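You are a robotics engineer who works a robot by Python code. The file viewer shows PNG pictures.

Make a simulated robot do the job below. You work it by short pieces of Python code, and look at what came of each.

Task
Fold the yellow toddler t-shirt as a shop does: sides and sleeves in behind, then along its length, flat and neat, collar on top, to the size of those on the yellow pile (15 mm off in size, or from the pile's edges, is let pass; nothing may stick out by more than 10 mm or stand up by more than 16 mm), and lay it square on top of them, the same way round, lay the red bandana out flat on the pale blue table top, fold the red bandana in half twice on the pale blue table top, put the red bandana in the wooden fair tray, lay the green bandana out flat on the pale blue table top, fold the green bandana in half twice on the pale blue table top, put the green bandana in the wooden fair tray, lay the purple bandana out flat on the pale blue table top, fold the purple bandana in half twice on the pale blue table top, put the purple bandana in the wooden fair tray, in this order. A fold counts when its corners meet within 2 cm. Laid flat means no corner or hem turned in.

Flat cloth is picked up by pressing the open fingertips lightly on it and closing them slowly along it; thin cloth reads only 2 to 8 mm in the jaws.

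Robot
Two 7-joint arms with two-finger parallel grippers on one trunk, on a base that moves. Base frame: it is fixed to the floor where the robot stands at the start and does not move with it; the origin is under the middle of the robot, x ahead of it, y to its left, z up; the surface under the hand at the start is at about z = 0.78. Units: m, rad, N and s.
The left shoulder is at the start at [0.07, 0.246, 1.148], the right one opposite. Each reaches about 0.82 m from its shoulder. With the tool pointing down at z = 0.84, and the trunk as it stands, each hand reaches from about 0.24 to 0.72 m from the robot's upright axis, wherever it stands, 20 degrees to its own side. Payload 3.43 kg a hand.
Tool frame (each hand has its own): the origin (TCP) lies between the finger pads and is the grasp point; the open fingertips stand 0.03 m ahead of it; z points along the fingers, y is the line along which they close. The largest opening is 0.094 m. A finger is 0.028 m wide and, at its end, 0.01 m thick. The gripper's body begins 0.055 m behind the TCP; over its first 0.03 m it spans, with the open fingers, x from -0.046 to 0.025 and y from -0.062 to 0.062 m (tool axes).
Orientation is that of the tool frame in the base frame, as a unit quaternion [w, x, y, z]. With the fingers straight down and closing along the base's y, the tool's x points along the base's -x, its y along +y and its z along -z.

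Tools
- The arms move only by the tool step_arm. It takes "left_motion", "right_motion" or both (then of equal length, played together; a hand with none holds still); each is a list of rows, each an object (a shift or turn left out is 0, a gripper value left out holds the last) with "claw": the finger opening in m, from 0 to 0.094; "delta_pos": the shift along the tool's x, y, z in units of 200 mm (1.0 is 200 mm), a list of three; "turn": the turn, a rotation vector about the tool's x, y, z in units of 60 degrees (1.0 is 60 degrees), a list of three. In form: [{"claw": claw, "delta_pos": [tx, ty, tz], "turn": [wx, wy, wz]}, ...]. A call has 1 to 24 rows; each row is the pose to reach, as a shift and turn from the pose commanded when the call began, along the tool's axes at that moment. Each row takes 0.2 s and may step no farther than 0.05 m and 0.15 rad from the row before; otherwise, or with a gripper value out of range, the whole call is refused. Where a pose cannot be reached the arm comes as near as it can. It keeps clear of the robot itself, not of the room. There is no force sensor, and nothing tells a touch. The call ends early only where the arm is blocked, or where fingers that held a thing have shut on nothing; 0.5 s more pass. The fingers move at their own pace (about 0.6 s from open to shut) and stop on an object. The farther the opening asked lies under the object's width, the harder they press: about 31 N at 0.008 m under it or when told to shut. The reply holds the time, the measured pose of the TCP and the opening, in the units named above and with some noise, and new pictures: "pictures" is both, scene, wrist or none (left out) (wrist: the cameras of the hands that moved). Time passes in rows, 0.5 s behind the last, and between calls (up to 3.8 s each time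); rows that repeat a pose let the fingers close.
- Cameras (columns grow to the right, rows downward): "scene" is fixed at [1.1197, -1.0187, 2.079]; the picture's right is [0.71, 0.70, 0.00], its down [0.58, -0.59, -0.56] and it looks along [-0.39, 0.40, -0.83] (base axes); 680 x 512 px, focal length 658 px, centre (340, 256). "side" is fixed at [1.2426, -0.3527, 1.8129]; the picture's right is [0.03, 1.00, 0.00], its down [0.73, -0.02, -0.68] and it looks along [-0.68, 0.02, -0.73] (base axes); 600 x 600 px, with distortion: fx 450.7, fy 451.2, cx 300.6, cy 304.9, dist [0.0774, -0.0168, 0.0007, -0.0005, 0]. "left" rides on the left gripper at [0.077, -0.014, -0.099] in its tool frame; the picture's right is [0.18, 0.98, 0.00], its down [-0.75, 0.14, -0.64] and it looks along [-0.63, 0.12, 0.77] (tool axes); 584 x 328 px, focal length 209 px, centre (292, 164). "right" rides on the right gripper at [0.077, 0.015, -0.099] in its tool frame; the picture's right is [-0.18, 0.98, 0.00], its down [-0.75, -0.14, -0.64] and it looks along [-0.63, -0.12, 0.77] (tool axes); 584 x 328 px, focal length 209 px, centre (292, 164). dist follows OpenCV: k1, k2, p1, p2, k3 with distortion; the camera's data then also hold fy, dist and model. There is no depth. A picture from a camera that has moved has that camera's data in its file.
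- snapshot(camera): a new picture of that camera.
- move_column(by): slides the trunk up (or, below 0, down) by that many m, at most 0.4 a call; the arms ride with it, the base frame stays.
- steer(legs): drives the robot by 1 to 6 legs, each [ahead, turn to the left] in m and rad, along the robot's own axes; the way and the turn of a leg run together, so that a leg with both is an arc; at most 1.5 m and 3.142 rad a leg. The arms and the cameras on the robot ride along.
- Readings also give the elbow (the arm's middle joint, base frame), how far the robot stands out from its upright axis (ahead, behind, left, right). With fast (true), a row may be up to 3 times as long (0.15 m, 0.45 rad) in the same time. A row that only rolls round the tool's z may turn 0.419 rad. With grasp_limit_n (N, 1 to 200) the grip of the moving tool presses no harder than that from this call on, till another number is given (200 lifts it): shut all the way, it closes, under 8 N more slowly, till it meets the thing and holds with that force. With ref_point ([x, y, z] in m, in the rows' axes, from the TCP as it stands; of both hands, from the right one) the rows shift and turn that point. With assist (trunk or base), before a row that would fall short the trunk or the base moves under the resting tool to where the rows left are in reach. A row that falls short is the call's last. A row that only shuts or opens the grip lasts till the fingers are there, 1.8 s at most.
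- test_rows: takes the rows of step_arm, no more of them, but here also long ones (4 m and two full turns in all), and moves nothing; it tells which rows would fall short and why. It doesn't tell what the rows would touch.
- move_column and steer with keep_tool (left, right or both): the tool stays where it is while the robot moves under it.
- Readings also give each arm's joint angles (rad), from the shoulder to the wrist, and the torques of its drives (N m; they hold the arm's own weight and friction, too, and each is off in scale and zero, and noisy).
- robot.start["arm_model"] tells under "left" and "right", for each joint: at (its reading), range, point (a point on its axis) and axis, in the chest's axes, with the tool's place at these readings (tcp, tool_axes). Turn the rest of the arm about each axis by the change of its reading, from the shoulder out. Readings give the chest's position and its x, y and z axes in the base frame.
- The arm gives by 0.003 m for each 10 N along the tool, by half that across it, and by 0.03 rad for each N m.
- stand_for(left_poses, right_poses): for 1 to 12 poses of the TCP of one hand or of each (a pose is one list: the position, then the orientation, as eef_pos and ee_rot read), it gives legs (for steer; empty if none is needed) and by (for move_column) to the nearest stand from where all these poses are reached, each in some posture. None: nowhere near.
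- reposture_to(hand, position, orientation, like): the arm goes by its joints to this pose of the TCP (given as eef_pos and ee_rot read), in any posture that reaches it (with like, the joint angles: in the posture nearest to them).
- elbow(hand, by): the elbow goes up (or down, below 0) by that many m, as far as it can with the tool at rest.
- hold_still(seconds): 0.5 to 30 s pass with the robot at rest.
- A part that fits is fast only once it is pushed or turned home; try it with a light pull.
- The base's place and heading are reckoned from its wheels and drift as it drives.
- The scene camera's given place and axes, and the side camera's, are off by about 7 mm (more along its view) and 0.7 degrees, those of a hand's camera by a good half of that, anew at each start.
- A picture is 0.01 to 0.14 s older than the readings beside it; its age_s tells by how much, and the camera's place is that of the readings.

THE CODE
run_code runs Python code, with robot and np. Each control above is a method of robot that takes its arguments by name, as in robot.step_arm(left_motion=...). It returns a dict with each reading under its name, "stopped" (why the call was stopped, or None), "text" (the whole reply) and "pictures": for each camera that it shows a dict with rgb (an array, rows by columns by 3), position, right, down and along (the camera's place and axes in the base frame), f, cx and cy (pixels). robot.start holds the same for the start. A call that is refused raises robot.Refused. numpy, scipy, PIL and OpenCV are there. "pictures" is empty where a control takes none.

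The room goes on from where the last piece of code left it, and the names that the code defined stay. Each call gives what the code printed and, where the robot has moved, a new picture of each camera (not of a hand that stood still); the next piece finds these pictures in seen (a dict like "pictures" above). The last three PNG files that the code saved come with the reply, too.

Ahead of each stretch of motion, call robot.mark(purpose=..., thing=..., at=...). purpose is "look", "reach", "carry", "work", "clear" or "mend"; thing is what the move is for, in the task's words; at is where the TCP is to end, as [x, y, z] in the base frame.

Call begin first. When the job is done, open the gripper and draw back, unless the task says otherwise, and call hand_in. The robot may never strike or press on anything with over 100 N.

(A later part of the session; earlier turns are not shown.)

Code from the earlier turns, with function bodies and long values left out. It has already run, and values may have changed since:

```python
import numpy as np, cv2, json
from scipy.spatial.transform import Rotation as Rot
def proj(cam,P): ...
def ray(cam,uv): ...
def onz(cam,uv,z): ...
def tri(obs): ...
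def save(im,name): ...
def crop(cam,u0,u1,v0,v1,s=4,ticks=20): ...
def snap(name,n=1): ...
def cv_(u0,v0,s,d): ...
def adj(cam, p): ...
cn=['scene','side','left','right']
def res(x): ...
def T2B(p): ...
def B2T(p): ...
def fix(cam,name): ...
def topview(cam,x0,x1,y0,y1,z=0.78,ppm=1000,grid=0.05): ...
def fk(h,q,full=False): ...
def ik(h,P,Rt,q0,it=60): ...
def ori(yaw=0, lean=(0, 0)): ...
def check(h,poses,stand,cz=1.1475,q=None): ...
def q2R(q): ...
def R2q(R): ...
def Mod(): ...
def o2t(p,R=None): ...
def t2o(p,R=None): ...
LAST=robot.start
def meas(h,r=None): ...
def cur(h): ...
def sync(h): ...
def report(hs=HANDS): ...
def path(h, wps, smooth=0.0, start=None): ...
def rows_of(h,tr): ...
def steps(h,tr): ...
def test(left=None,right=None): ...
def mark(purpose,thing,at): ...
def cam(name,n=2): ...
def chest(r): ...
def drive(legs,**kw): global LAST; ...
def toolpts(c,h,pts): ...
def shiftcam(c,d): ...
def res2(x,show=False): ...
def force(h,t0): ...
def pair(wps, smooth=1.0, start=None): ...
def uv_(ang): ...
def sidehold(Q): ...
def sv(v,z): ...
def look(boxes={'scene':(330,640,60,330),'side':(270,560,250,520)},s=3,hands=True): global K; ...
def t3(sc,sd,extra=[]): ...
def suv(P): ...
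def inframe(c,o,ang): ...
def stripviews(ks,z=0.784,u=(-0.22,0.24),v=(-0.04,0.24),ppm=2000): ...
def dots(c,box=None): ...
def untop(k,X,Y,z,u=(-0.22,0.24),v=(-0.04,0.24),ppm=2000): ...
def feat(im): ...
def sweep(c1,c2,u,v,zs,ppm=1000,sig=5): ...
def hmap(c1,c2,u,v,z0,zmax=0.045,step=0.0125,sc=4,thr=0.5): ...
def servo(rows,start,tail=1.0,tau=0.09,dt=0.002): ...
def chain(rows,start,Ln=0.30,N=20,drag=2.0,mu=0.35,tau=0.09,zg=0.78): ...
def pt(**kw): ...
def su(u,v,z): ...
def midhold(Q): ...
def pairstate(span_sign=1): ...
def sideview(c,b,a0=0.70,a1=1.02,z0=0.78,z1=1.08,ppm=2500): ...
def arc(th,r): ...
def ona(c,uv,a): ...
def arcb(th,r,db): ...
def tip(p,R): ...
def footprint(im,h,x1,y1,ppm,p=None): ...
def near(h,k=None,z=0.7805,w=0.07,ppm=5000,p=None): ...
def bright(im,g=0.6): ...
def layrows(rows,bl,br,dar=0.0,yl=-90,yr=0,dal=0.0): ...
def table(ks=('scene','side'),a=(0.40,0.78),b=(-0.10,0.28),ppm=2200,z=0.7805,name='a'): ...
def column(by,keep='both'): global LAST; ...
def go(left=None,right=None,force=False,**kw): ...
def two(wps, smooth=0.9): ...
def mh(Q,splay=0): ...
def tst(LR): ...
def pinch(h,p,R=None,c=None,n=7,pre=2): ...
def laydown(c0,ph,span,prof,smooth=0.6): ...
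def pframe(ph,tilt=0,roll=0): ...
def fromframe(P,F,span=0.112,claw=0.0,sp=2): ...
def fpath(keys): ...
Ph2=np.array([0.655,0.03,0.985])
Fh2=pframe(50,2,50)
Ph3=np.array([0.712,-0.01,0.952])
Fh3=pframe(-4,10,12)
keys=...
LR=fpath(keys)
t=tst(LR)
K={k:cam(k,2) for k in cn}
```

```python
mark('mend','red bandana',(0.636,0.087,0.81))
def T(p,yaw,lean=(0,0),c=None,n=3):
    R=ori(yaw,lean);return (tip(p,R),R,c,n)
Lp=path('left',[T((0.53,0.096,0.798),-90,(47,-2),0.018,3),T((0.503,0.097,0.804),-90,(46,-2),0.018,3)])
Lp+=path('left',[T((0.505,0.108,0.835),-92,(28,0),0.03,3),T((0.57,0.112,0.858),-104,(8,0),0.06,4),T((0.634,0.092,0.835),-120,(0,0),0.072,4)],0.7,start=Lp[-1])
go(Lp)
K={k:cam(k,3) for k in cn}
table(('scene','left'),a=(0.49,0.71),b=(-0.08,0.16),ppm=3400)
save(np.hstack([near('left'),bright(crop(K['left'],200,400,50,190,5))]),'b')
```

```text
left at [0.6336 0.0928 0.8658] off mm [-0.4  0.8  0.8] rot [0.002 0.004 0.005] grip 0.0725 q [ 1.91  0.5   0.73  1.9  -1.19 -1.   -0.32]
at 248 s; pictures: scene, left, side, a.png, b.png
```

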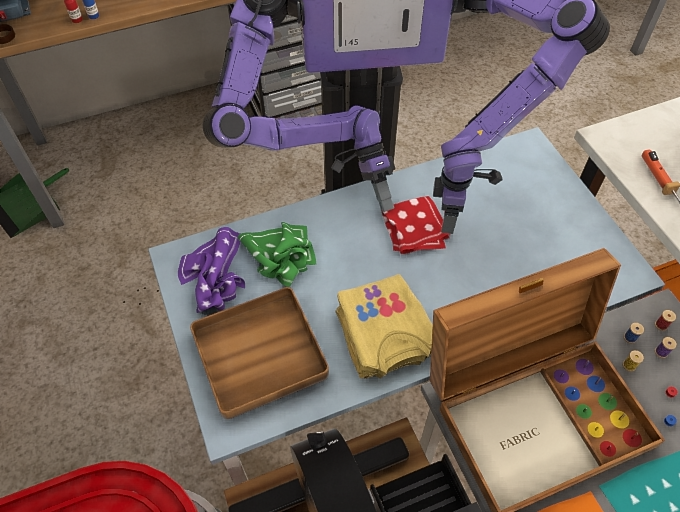

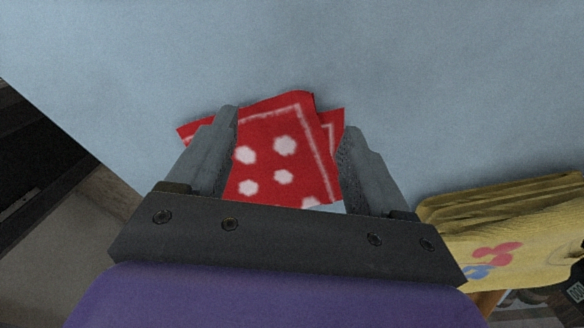

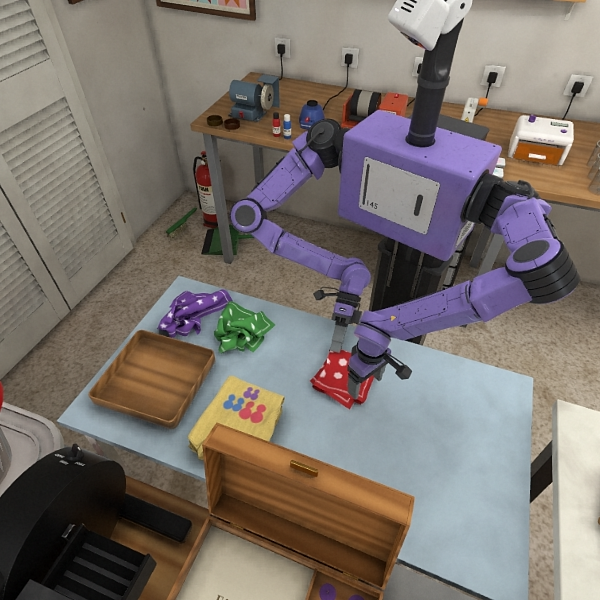

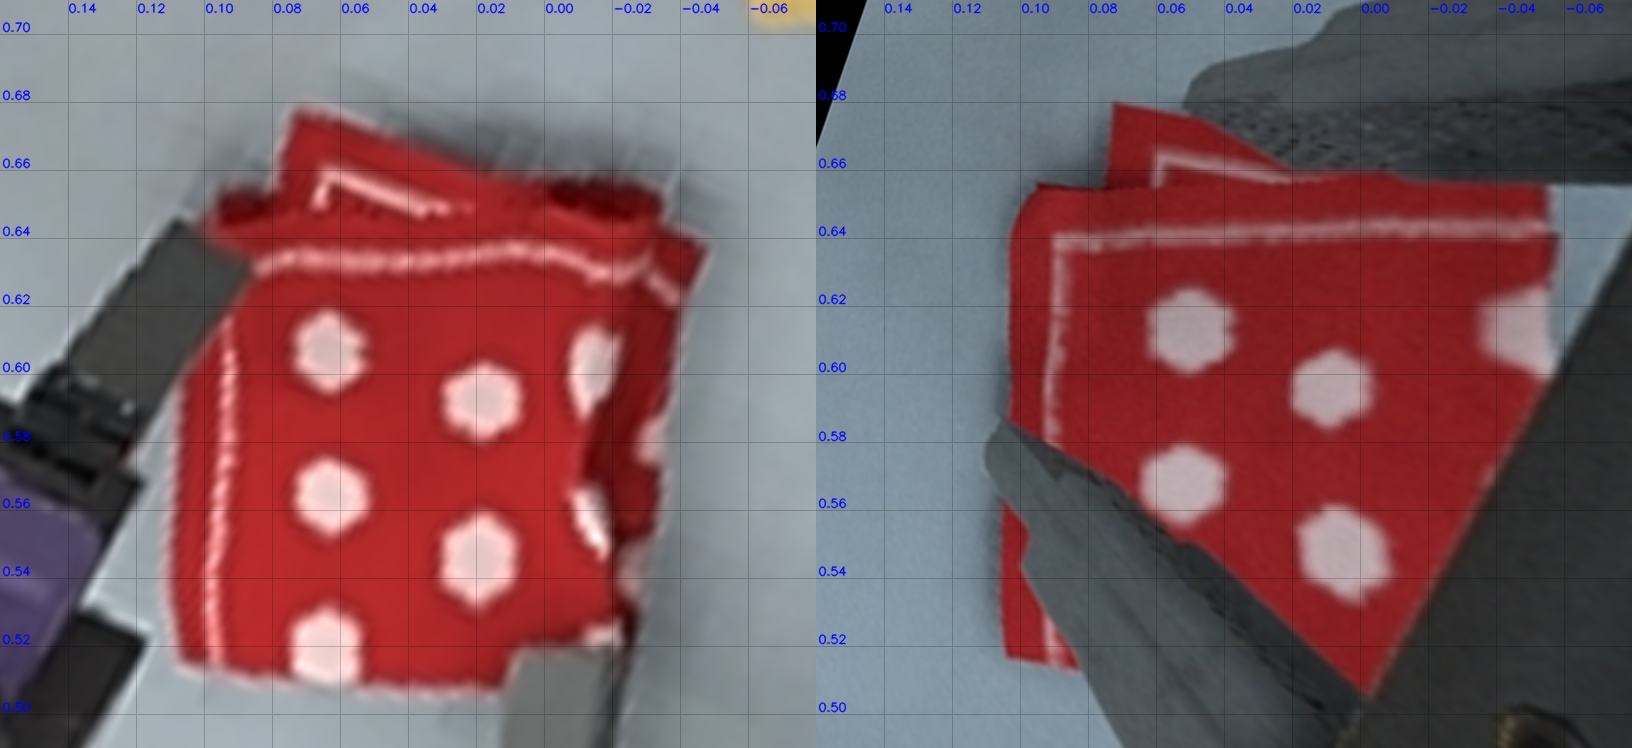

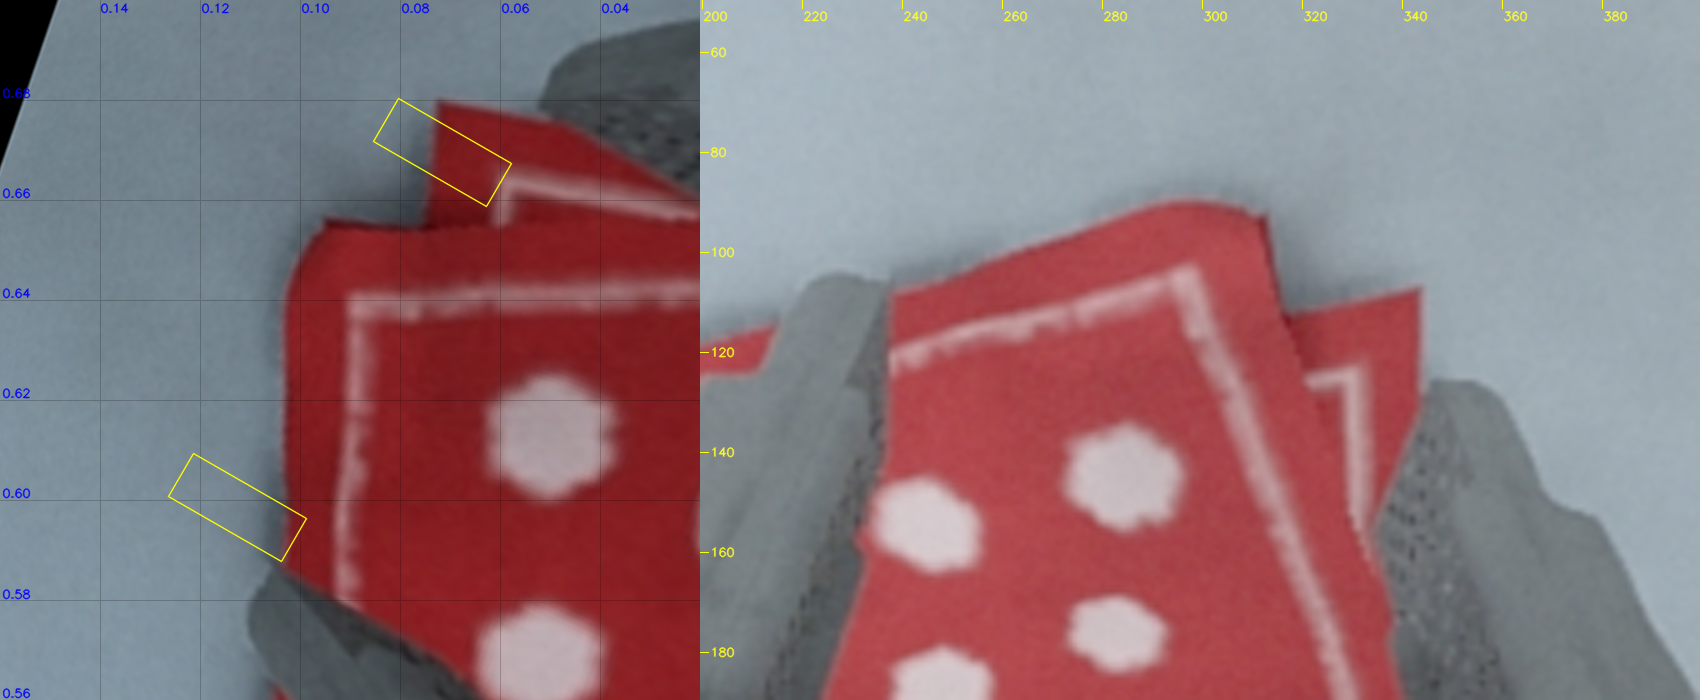

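```python
Lp=path('left',[((0.634,0.088,0.822),ori(-120.4),0.073,3),((0.634,0.088,0.8085),None,None,2),(None,None,None,1),((0.6275,0.0975,0.8085),ori(-112),0.052,7)])
go(Lp)
K={k:cam(k,3) for k in cn}
table(('scene','left'),a=(0.49,0.71),b=(-0.08,0.16),ppm=3400)
save(np.hstack([near('left'),bright(crop(K['left'],200,400,50,190,5))]),'b')
```

```text
left at [0.628  0.0968 0.8117] off mm [ 0.5 -0.7  3.2] rot [-0.001 -0.004  0.004] grip 0.051 q [ 1.78  0.46  0.69  1.83 -1.34 -0.9  -0.15]
at 251 s; pictures: scene, left, side, a.png, b.png
```

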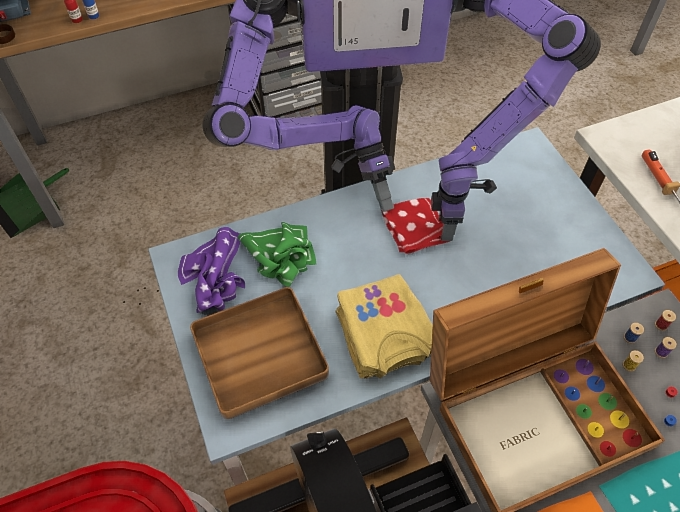

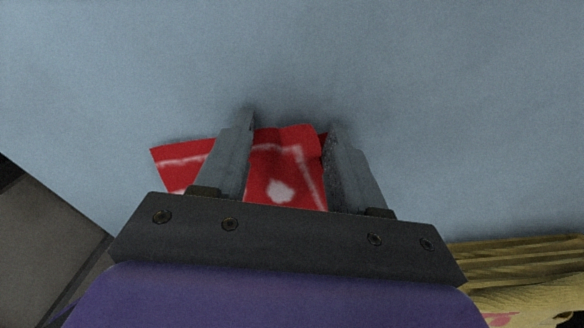

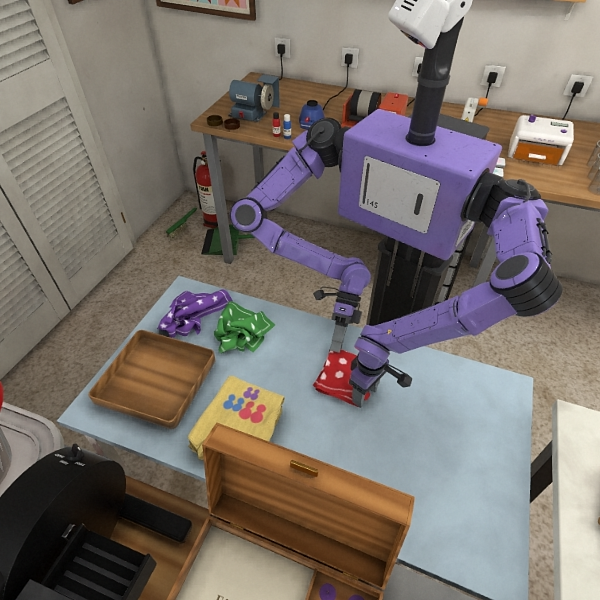

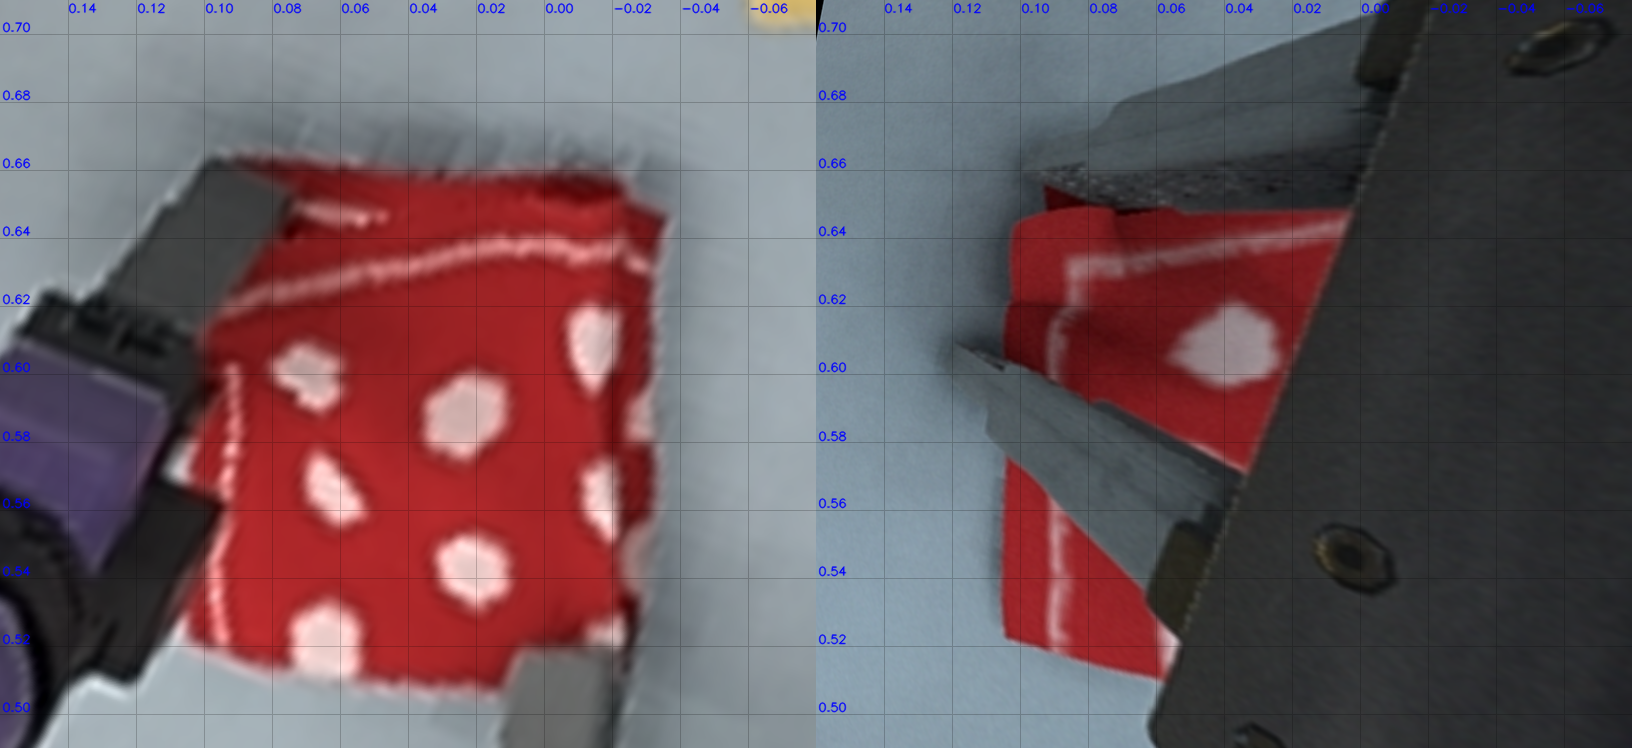

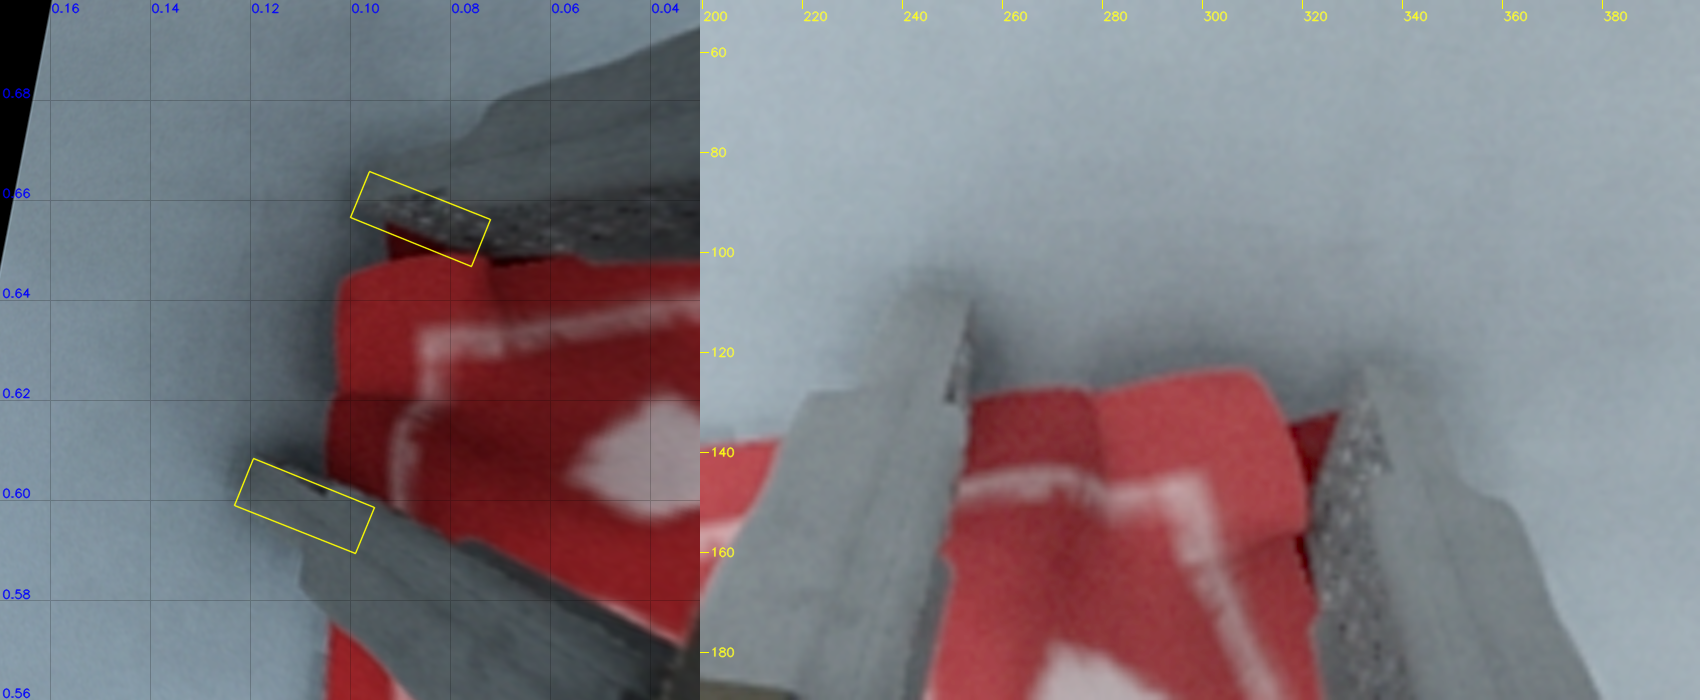

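```python
mark('look','red bandana',(0.625,0.15,0.83))
Lp=path('left',[((0.6275,0.0985,0.835),None,None,2),((0.625,0.15,0.832),ori(-100,(0,-35)),0.09,6)],0.5)
go(Lp)
K={k:cam(k,4) for k in cn}
table(('scene','side'),a=(0.49,0.71),b=(-0.08,0.16),ppm=3400)
save(bright(crop(K['left'],170,390,80,200,8)),'b')
```

```text
left at [0.6254 0.1503 0.8333] off mm [0.4 0.3 1.3] rot [ 0.003 -0.002 -0.002] grip 0.0899 q [ 1.68  1.11  0.75  2.01 -1.26 -0.42 -0.8 ]
at 253 s; pictures: scene, left, side, a.png, b.png
```

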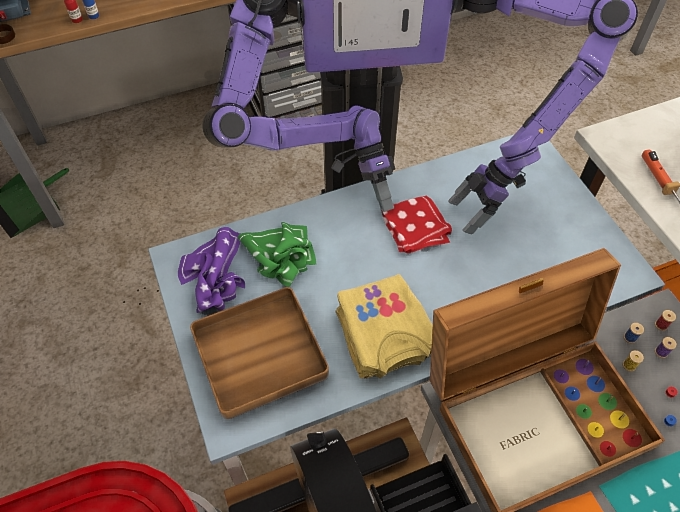

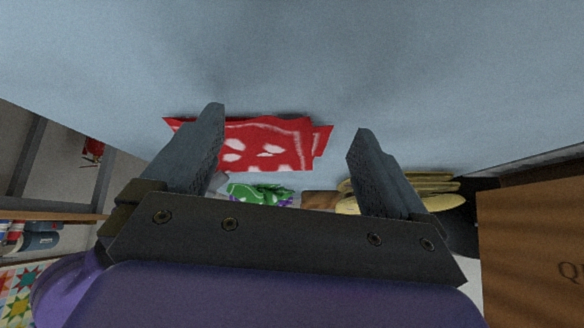

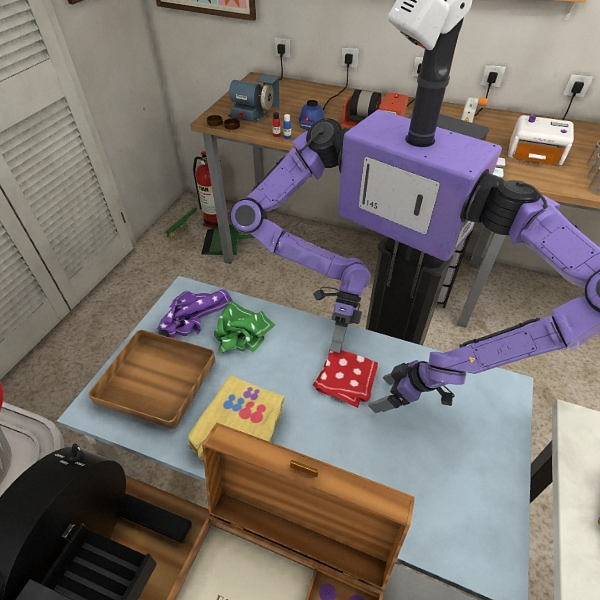

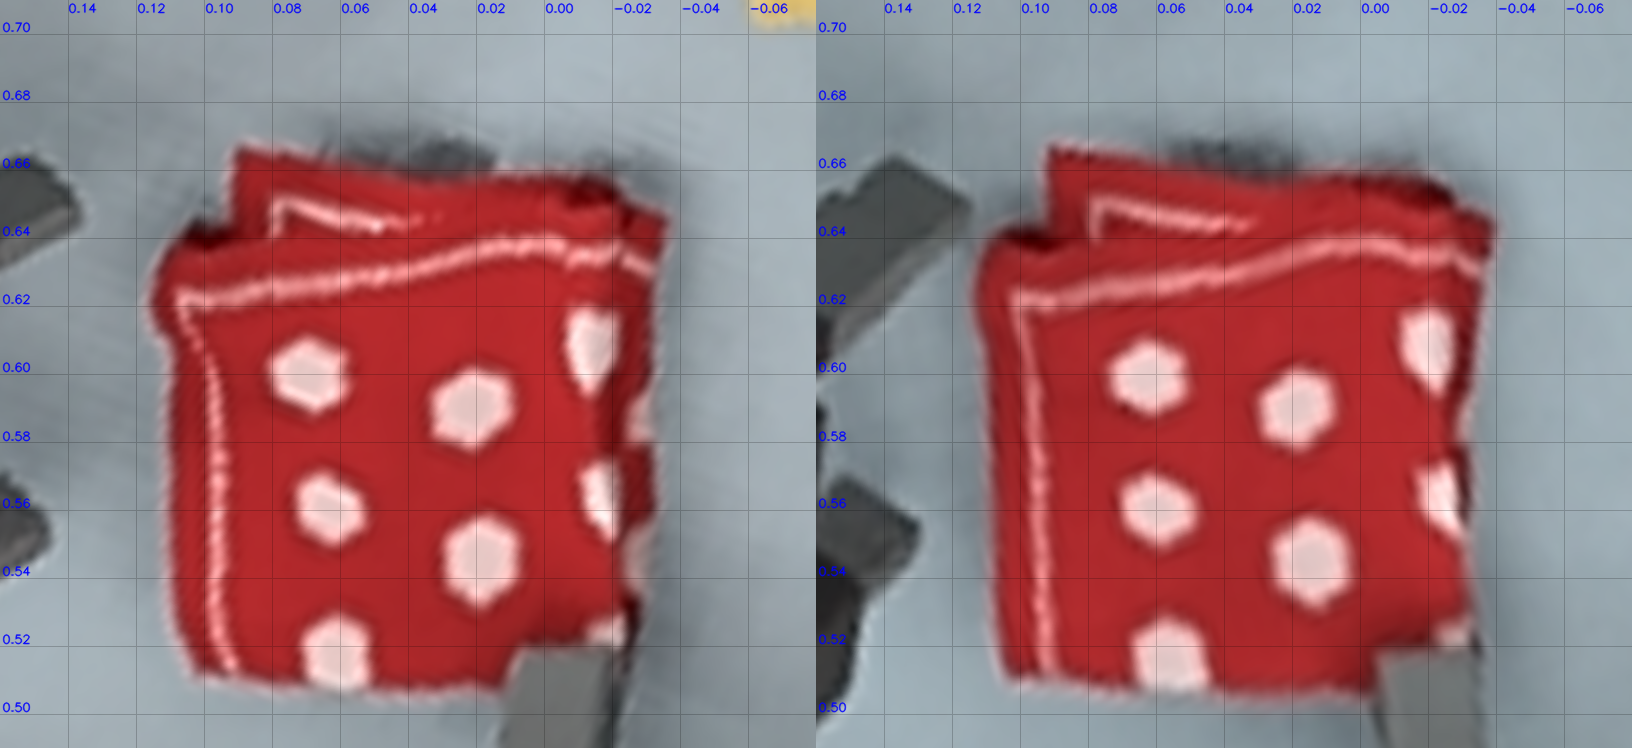

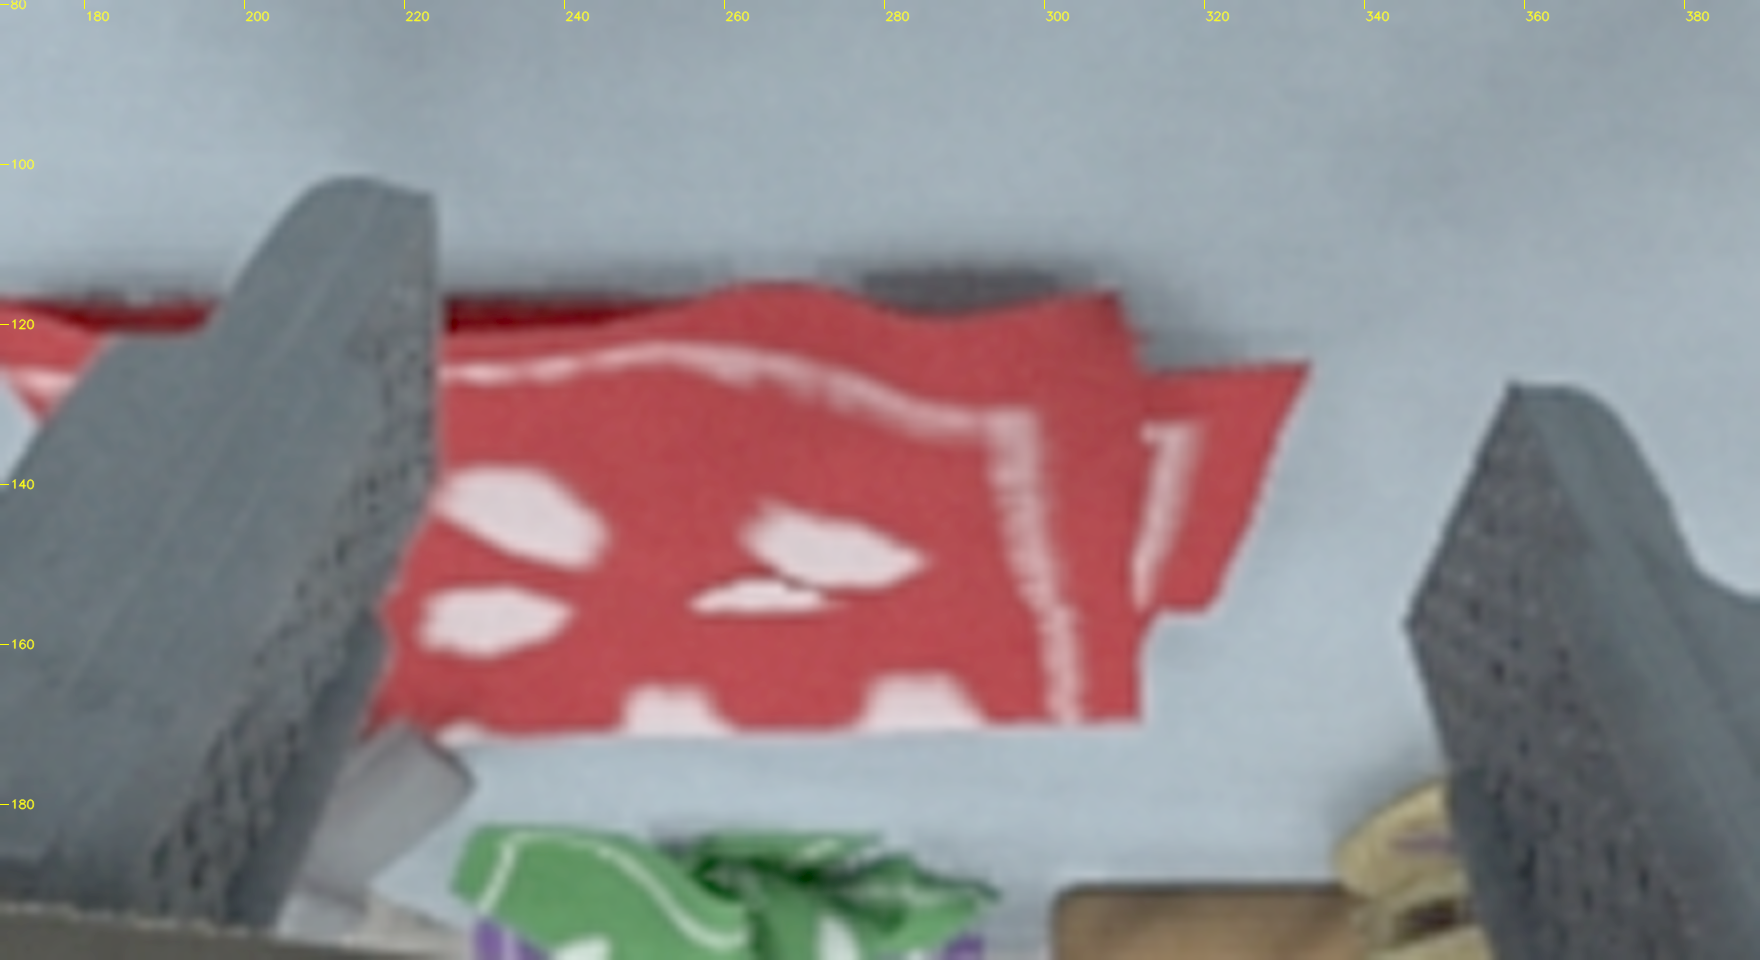

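```python
Lp=path('left',[((0.648,0.145,0.832),ori(-115,(0,0)),None,1)])
Rl=Rot.from_euler('z',-28,degrees=True).as_matrix()@ori(-90,(0,-58))
Lp=path('left',[((0.652,0.135,0.833),Rl,0.094,5)])
print(Lp[-1][0]+Rl@np.array([0.077,-0.014,-0.099]))
go(Lp)
K={k:cam(k,5) for k in cn}
save(bright(crop(K['left'],190,370,90,190,10)),'b')
```

```text
[0.69821026 0.25172962 0.8201623 ]
left at [0.6521 0.1356 0.8336] off mm [0.1 0.6 0.6] rot [ 0.002  0.004 -0.001] grip 0.094 q [ 1.23  0.98  1.23  1.48 -0.16 -1.13 -1.68]
at 255 s; pictures: scene, left, side, b.png
```

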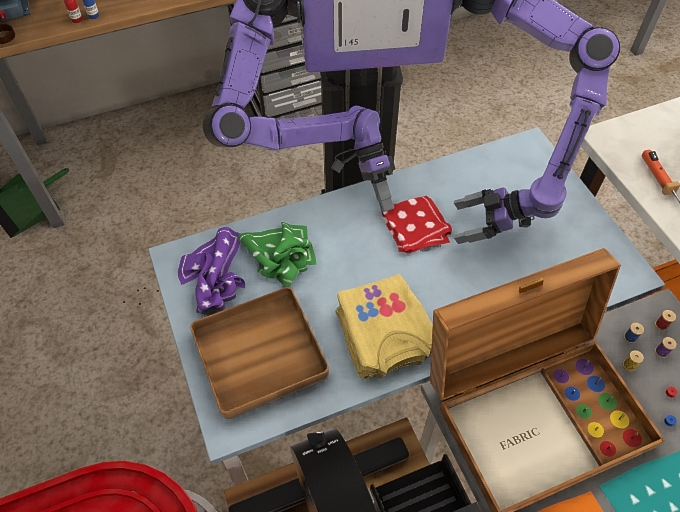

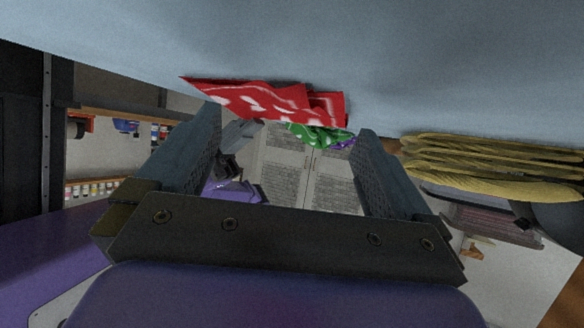

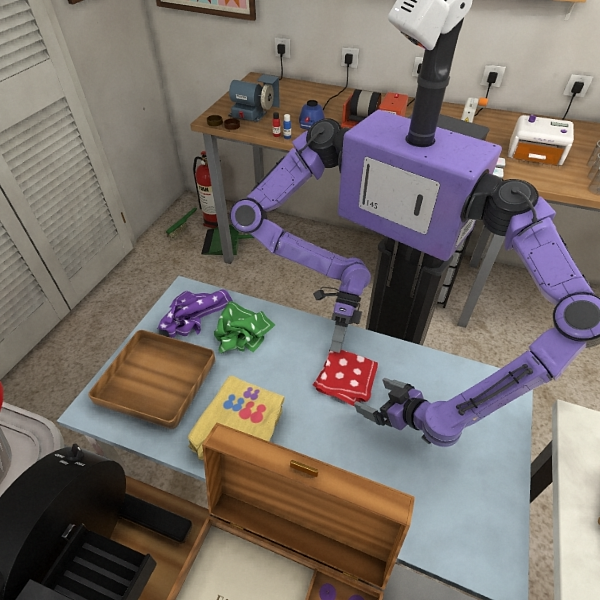

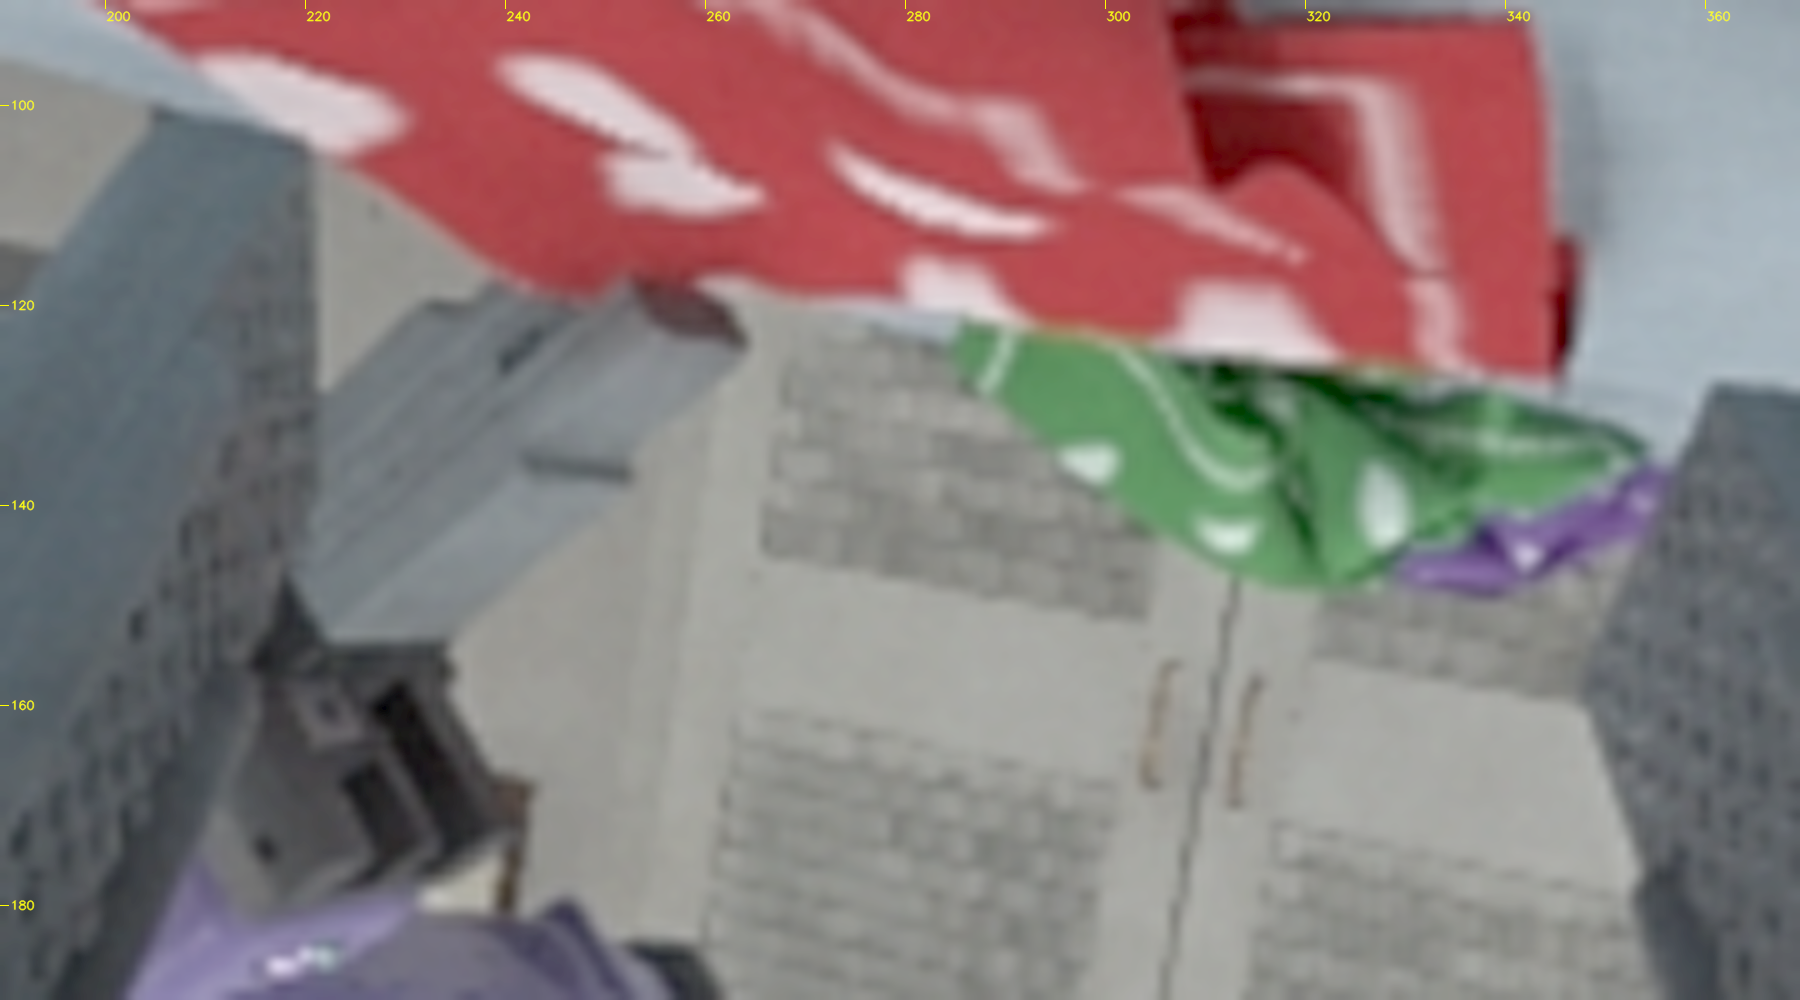

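```python
im=K['left']['rgb'][60:135,175:360].astype(float)
im=cv2.resize(im,None,fx=10,fy=10,interpolation=cv2.INTER_CUBIC)[::-1,::-1]
im=np.clip(255*(np.clip(im,0,255)/170)**0.7,0,255).astype(np.uint8)
save(np.ascontiguousarray(im),'a')
for p in[(305,83),(312,88),(342,92),(346,113)]:print(p,onz(K['left'],p,0.7805))
```

```text
(305, 83) [0.64307316 0.10696326 0.7805    ]
(312, 88) [0.64474077 0.09486565 0.7805    ]
(342, 92) [0.66690709 0.08946952 0.7805    ]
(346, 113) [ 0.65731594 -0.00647393  0.7805    ]
at 255 s; pictures: a.png
```

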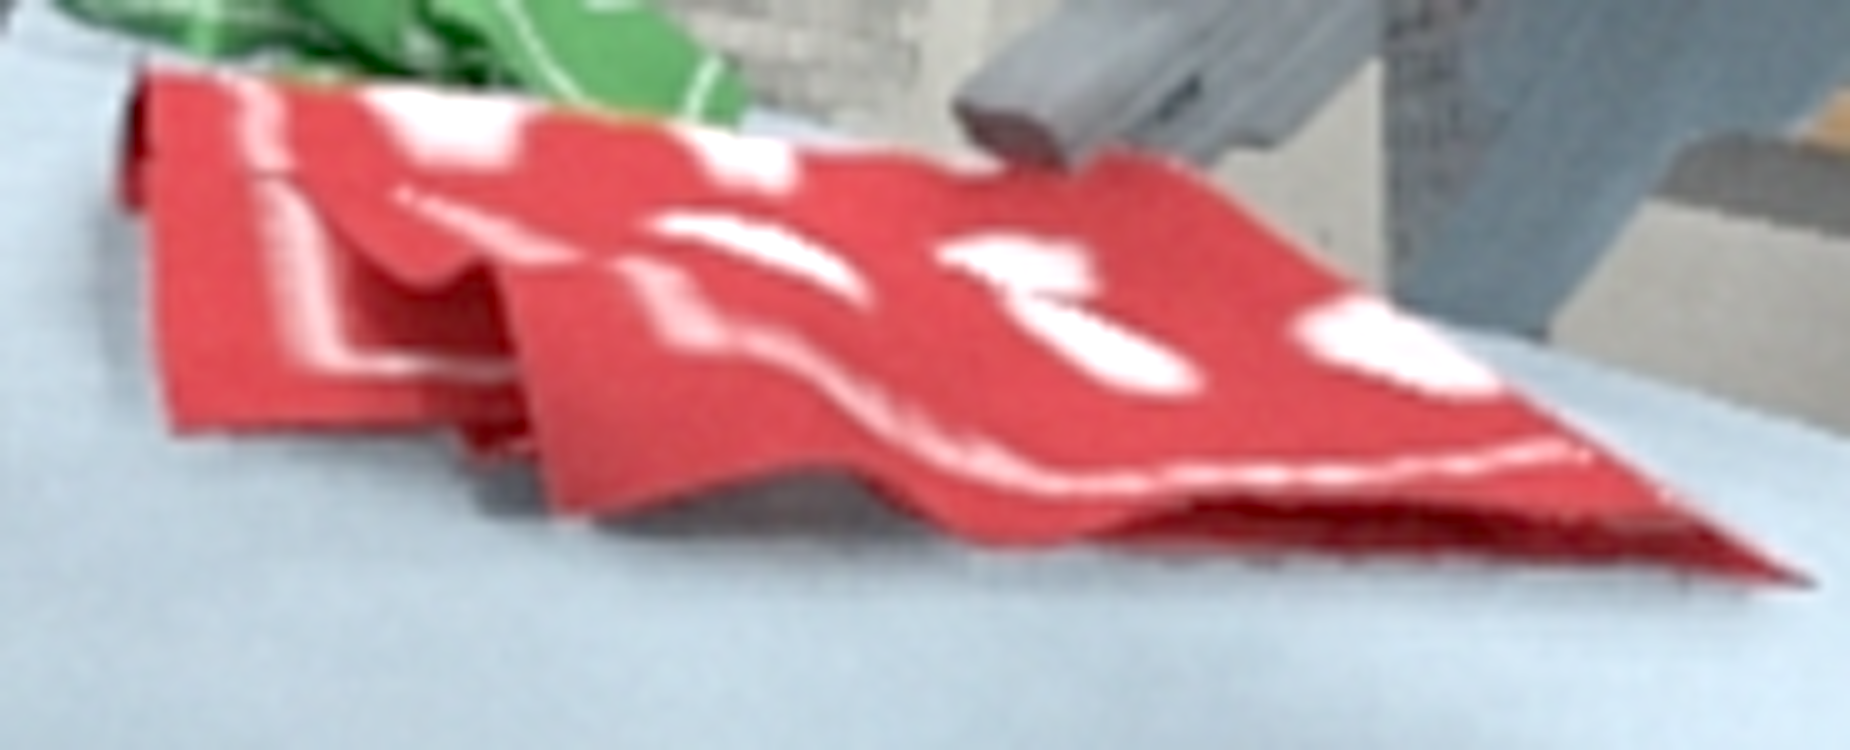

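```python
mark('mend','red bandana',(0.645,0.0913,0.8085))
Lp=path('left',[((0.648,0.11,0.85),ori(-128,(0,-22)),0.05,5),((0.645,0.0913,0.832),ori(-135.5),0.033,4)],0.5)
go(Lp)
K['left']=cam('left',3)
save(np.hstack([near('left',w=0.05,ppm=7000),bright(crop(K['left'],220,360,60,160,7))]),'b')
```

```text
left at [0.6451 0.0918 0.8329] off mm [0.1 0.5 0.9] rot [0.002 0.001 0.004] grip 0.0328 q [ 1.79  0.48  0.74  1.8  -1.25 -0.97 -0.62]
at 257 s; pictures: scene, left, side, b.png
```

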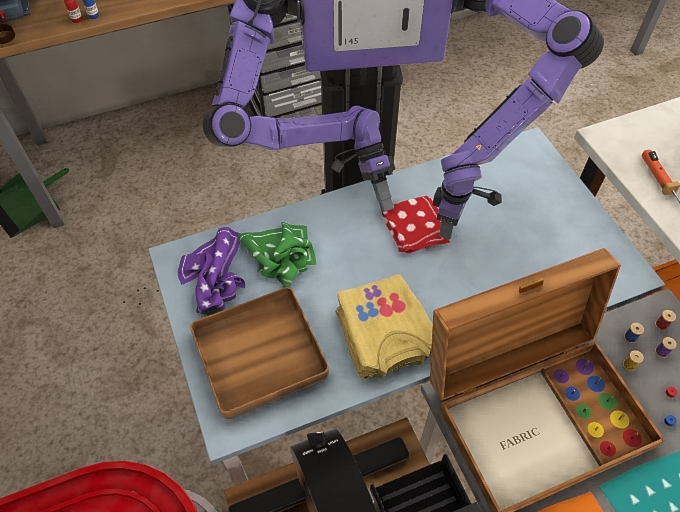

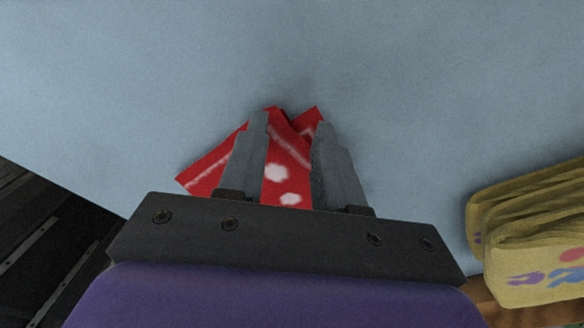

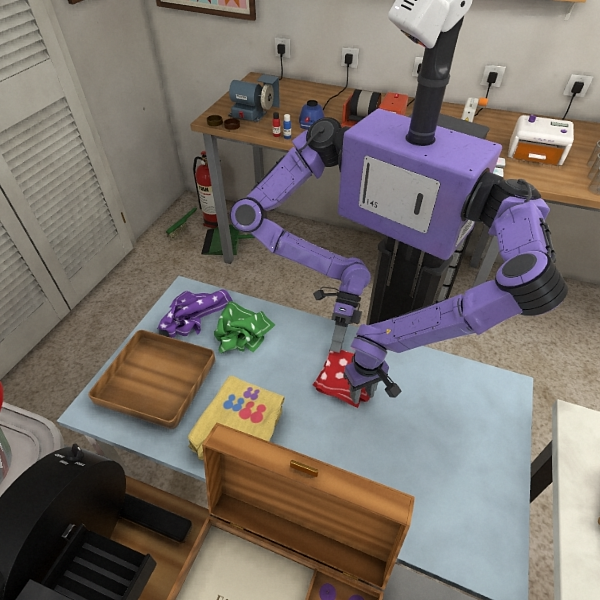

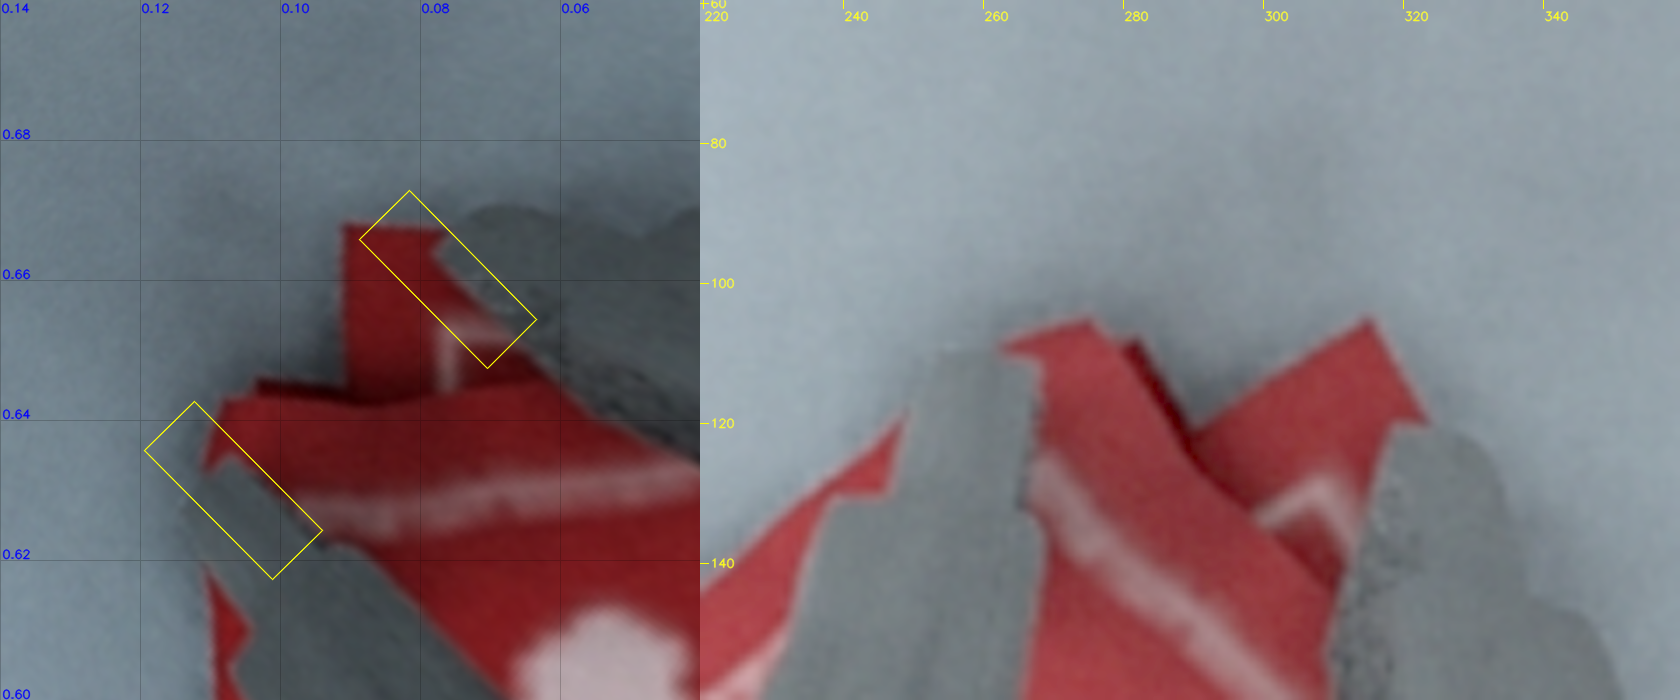

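```python
Lp=path('left',[((0.645,0.0913,0.818),None,None,1),((0.645,0.0913,0.8085),None,None,2),(None,None,None,1),((0.647,0.0895,0.8085),ori(-141),0.0135,6),(None,None,None,2),((0.647,0.0895,0.83),None,None,2),((0.648,0.125,0.85),ori(-125,(0,-10)),0.06,3)])
go(Lp)
K={k:cam(k,3) for k in cn}
table(('scene','side'),a=(0.49,0.71),b=(-0.08,0.16),ppm=3400)
save(np.hstack([near('left',w=0.05,ppm=7000,p=(0.65,0.09,0.8)),bright(crop(K['left'],220,360,80,180,7))]),'b')
```

```text
left at [0.6475 0.1254 0.8507] off mm [-0.5  0.4  0.7] rot [ 0.002 -0.    -0.001] grip 0.0603 q [ 1.86  0.74  0.72  1.94 -1.34 -0.84 -0.6 ]
at 261 s; pictures: scene, left, side, a.png, b.png
```

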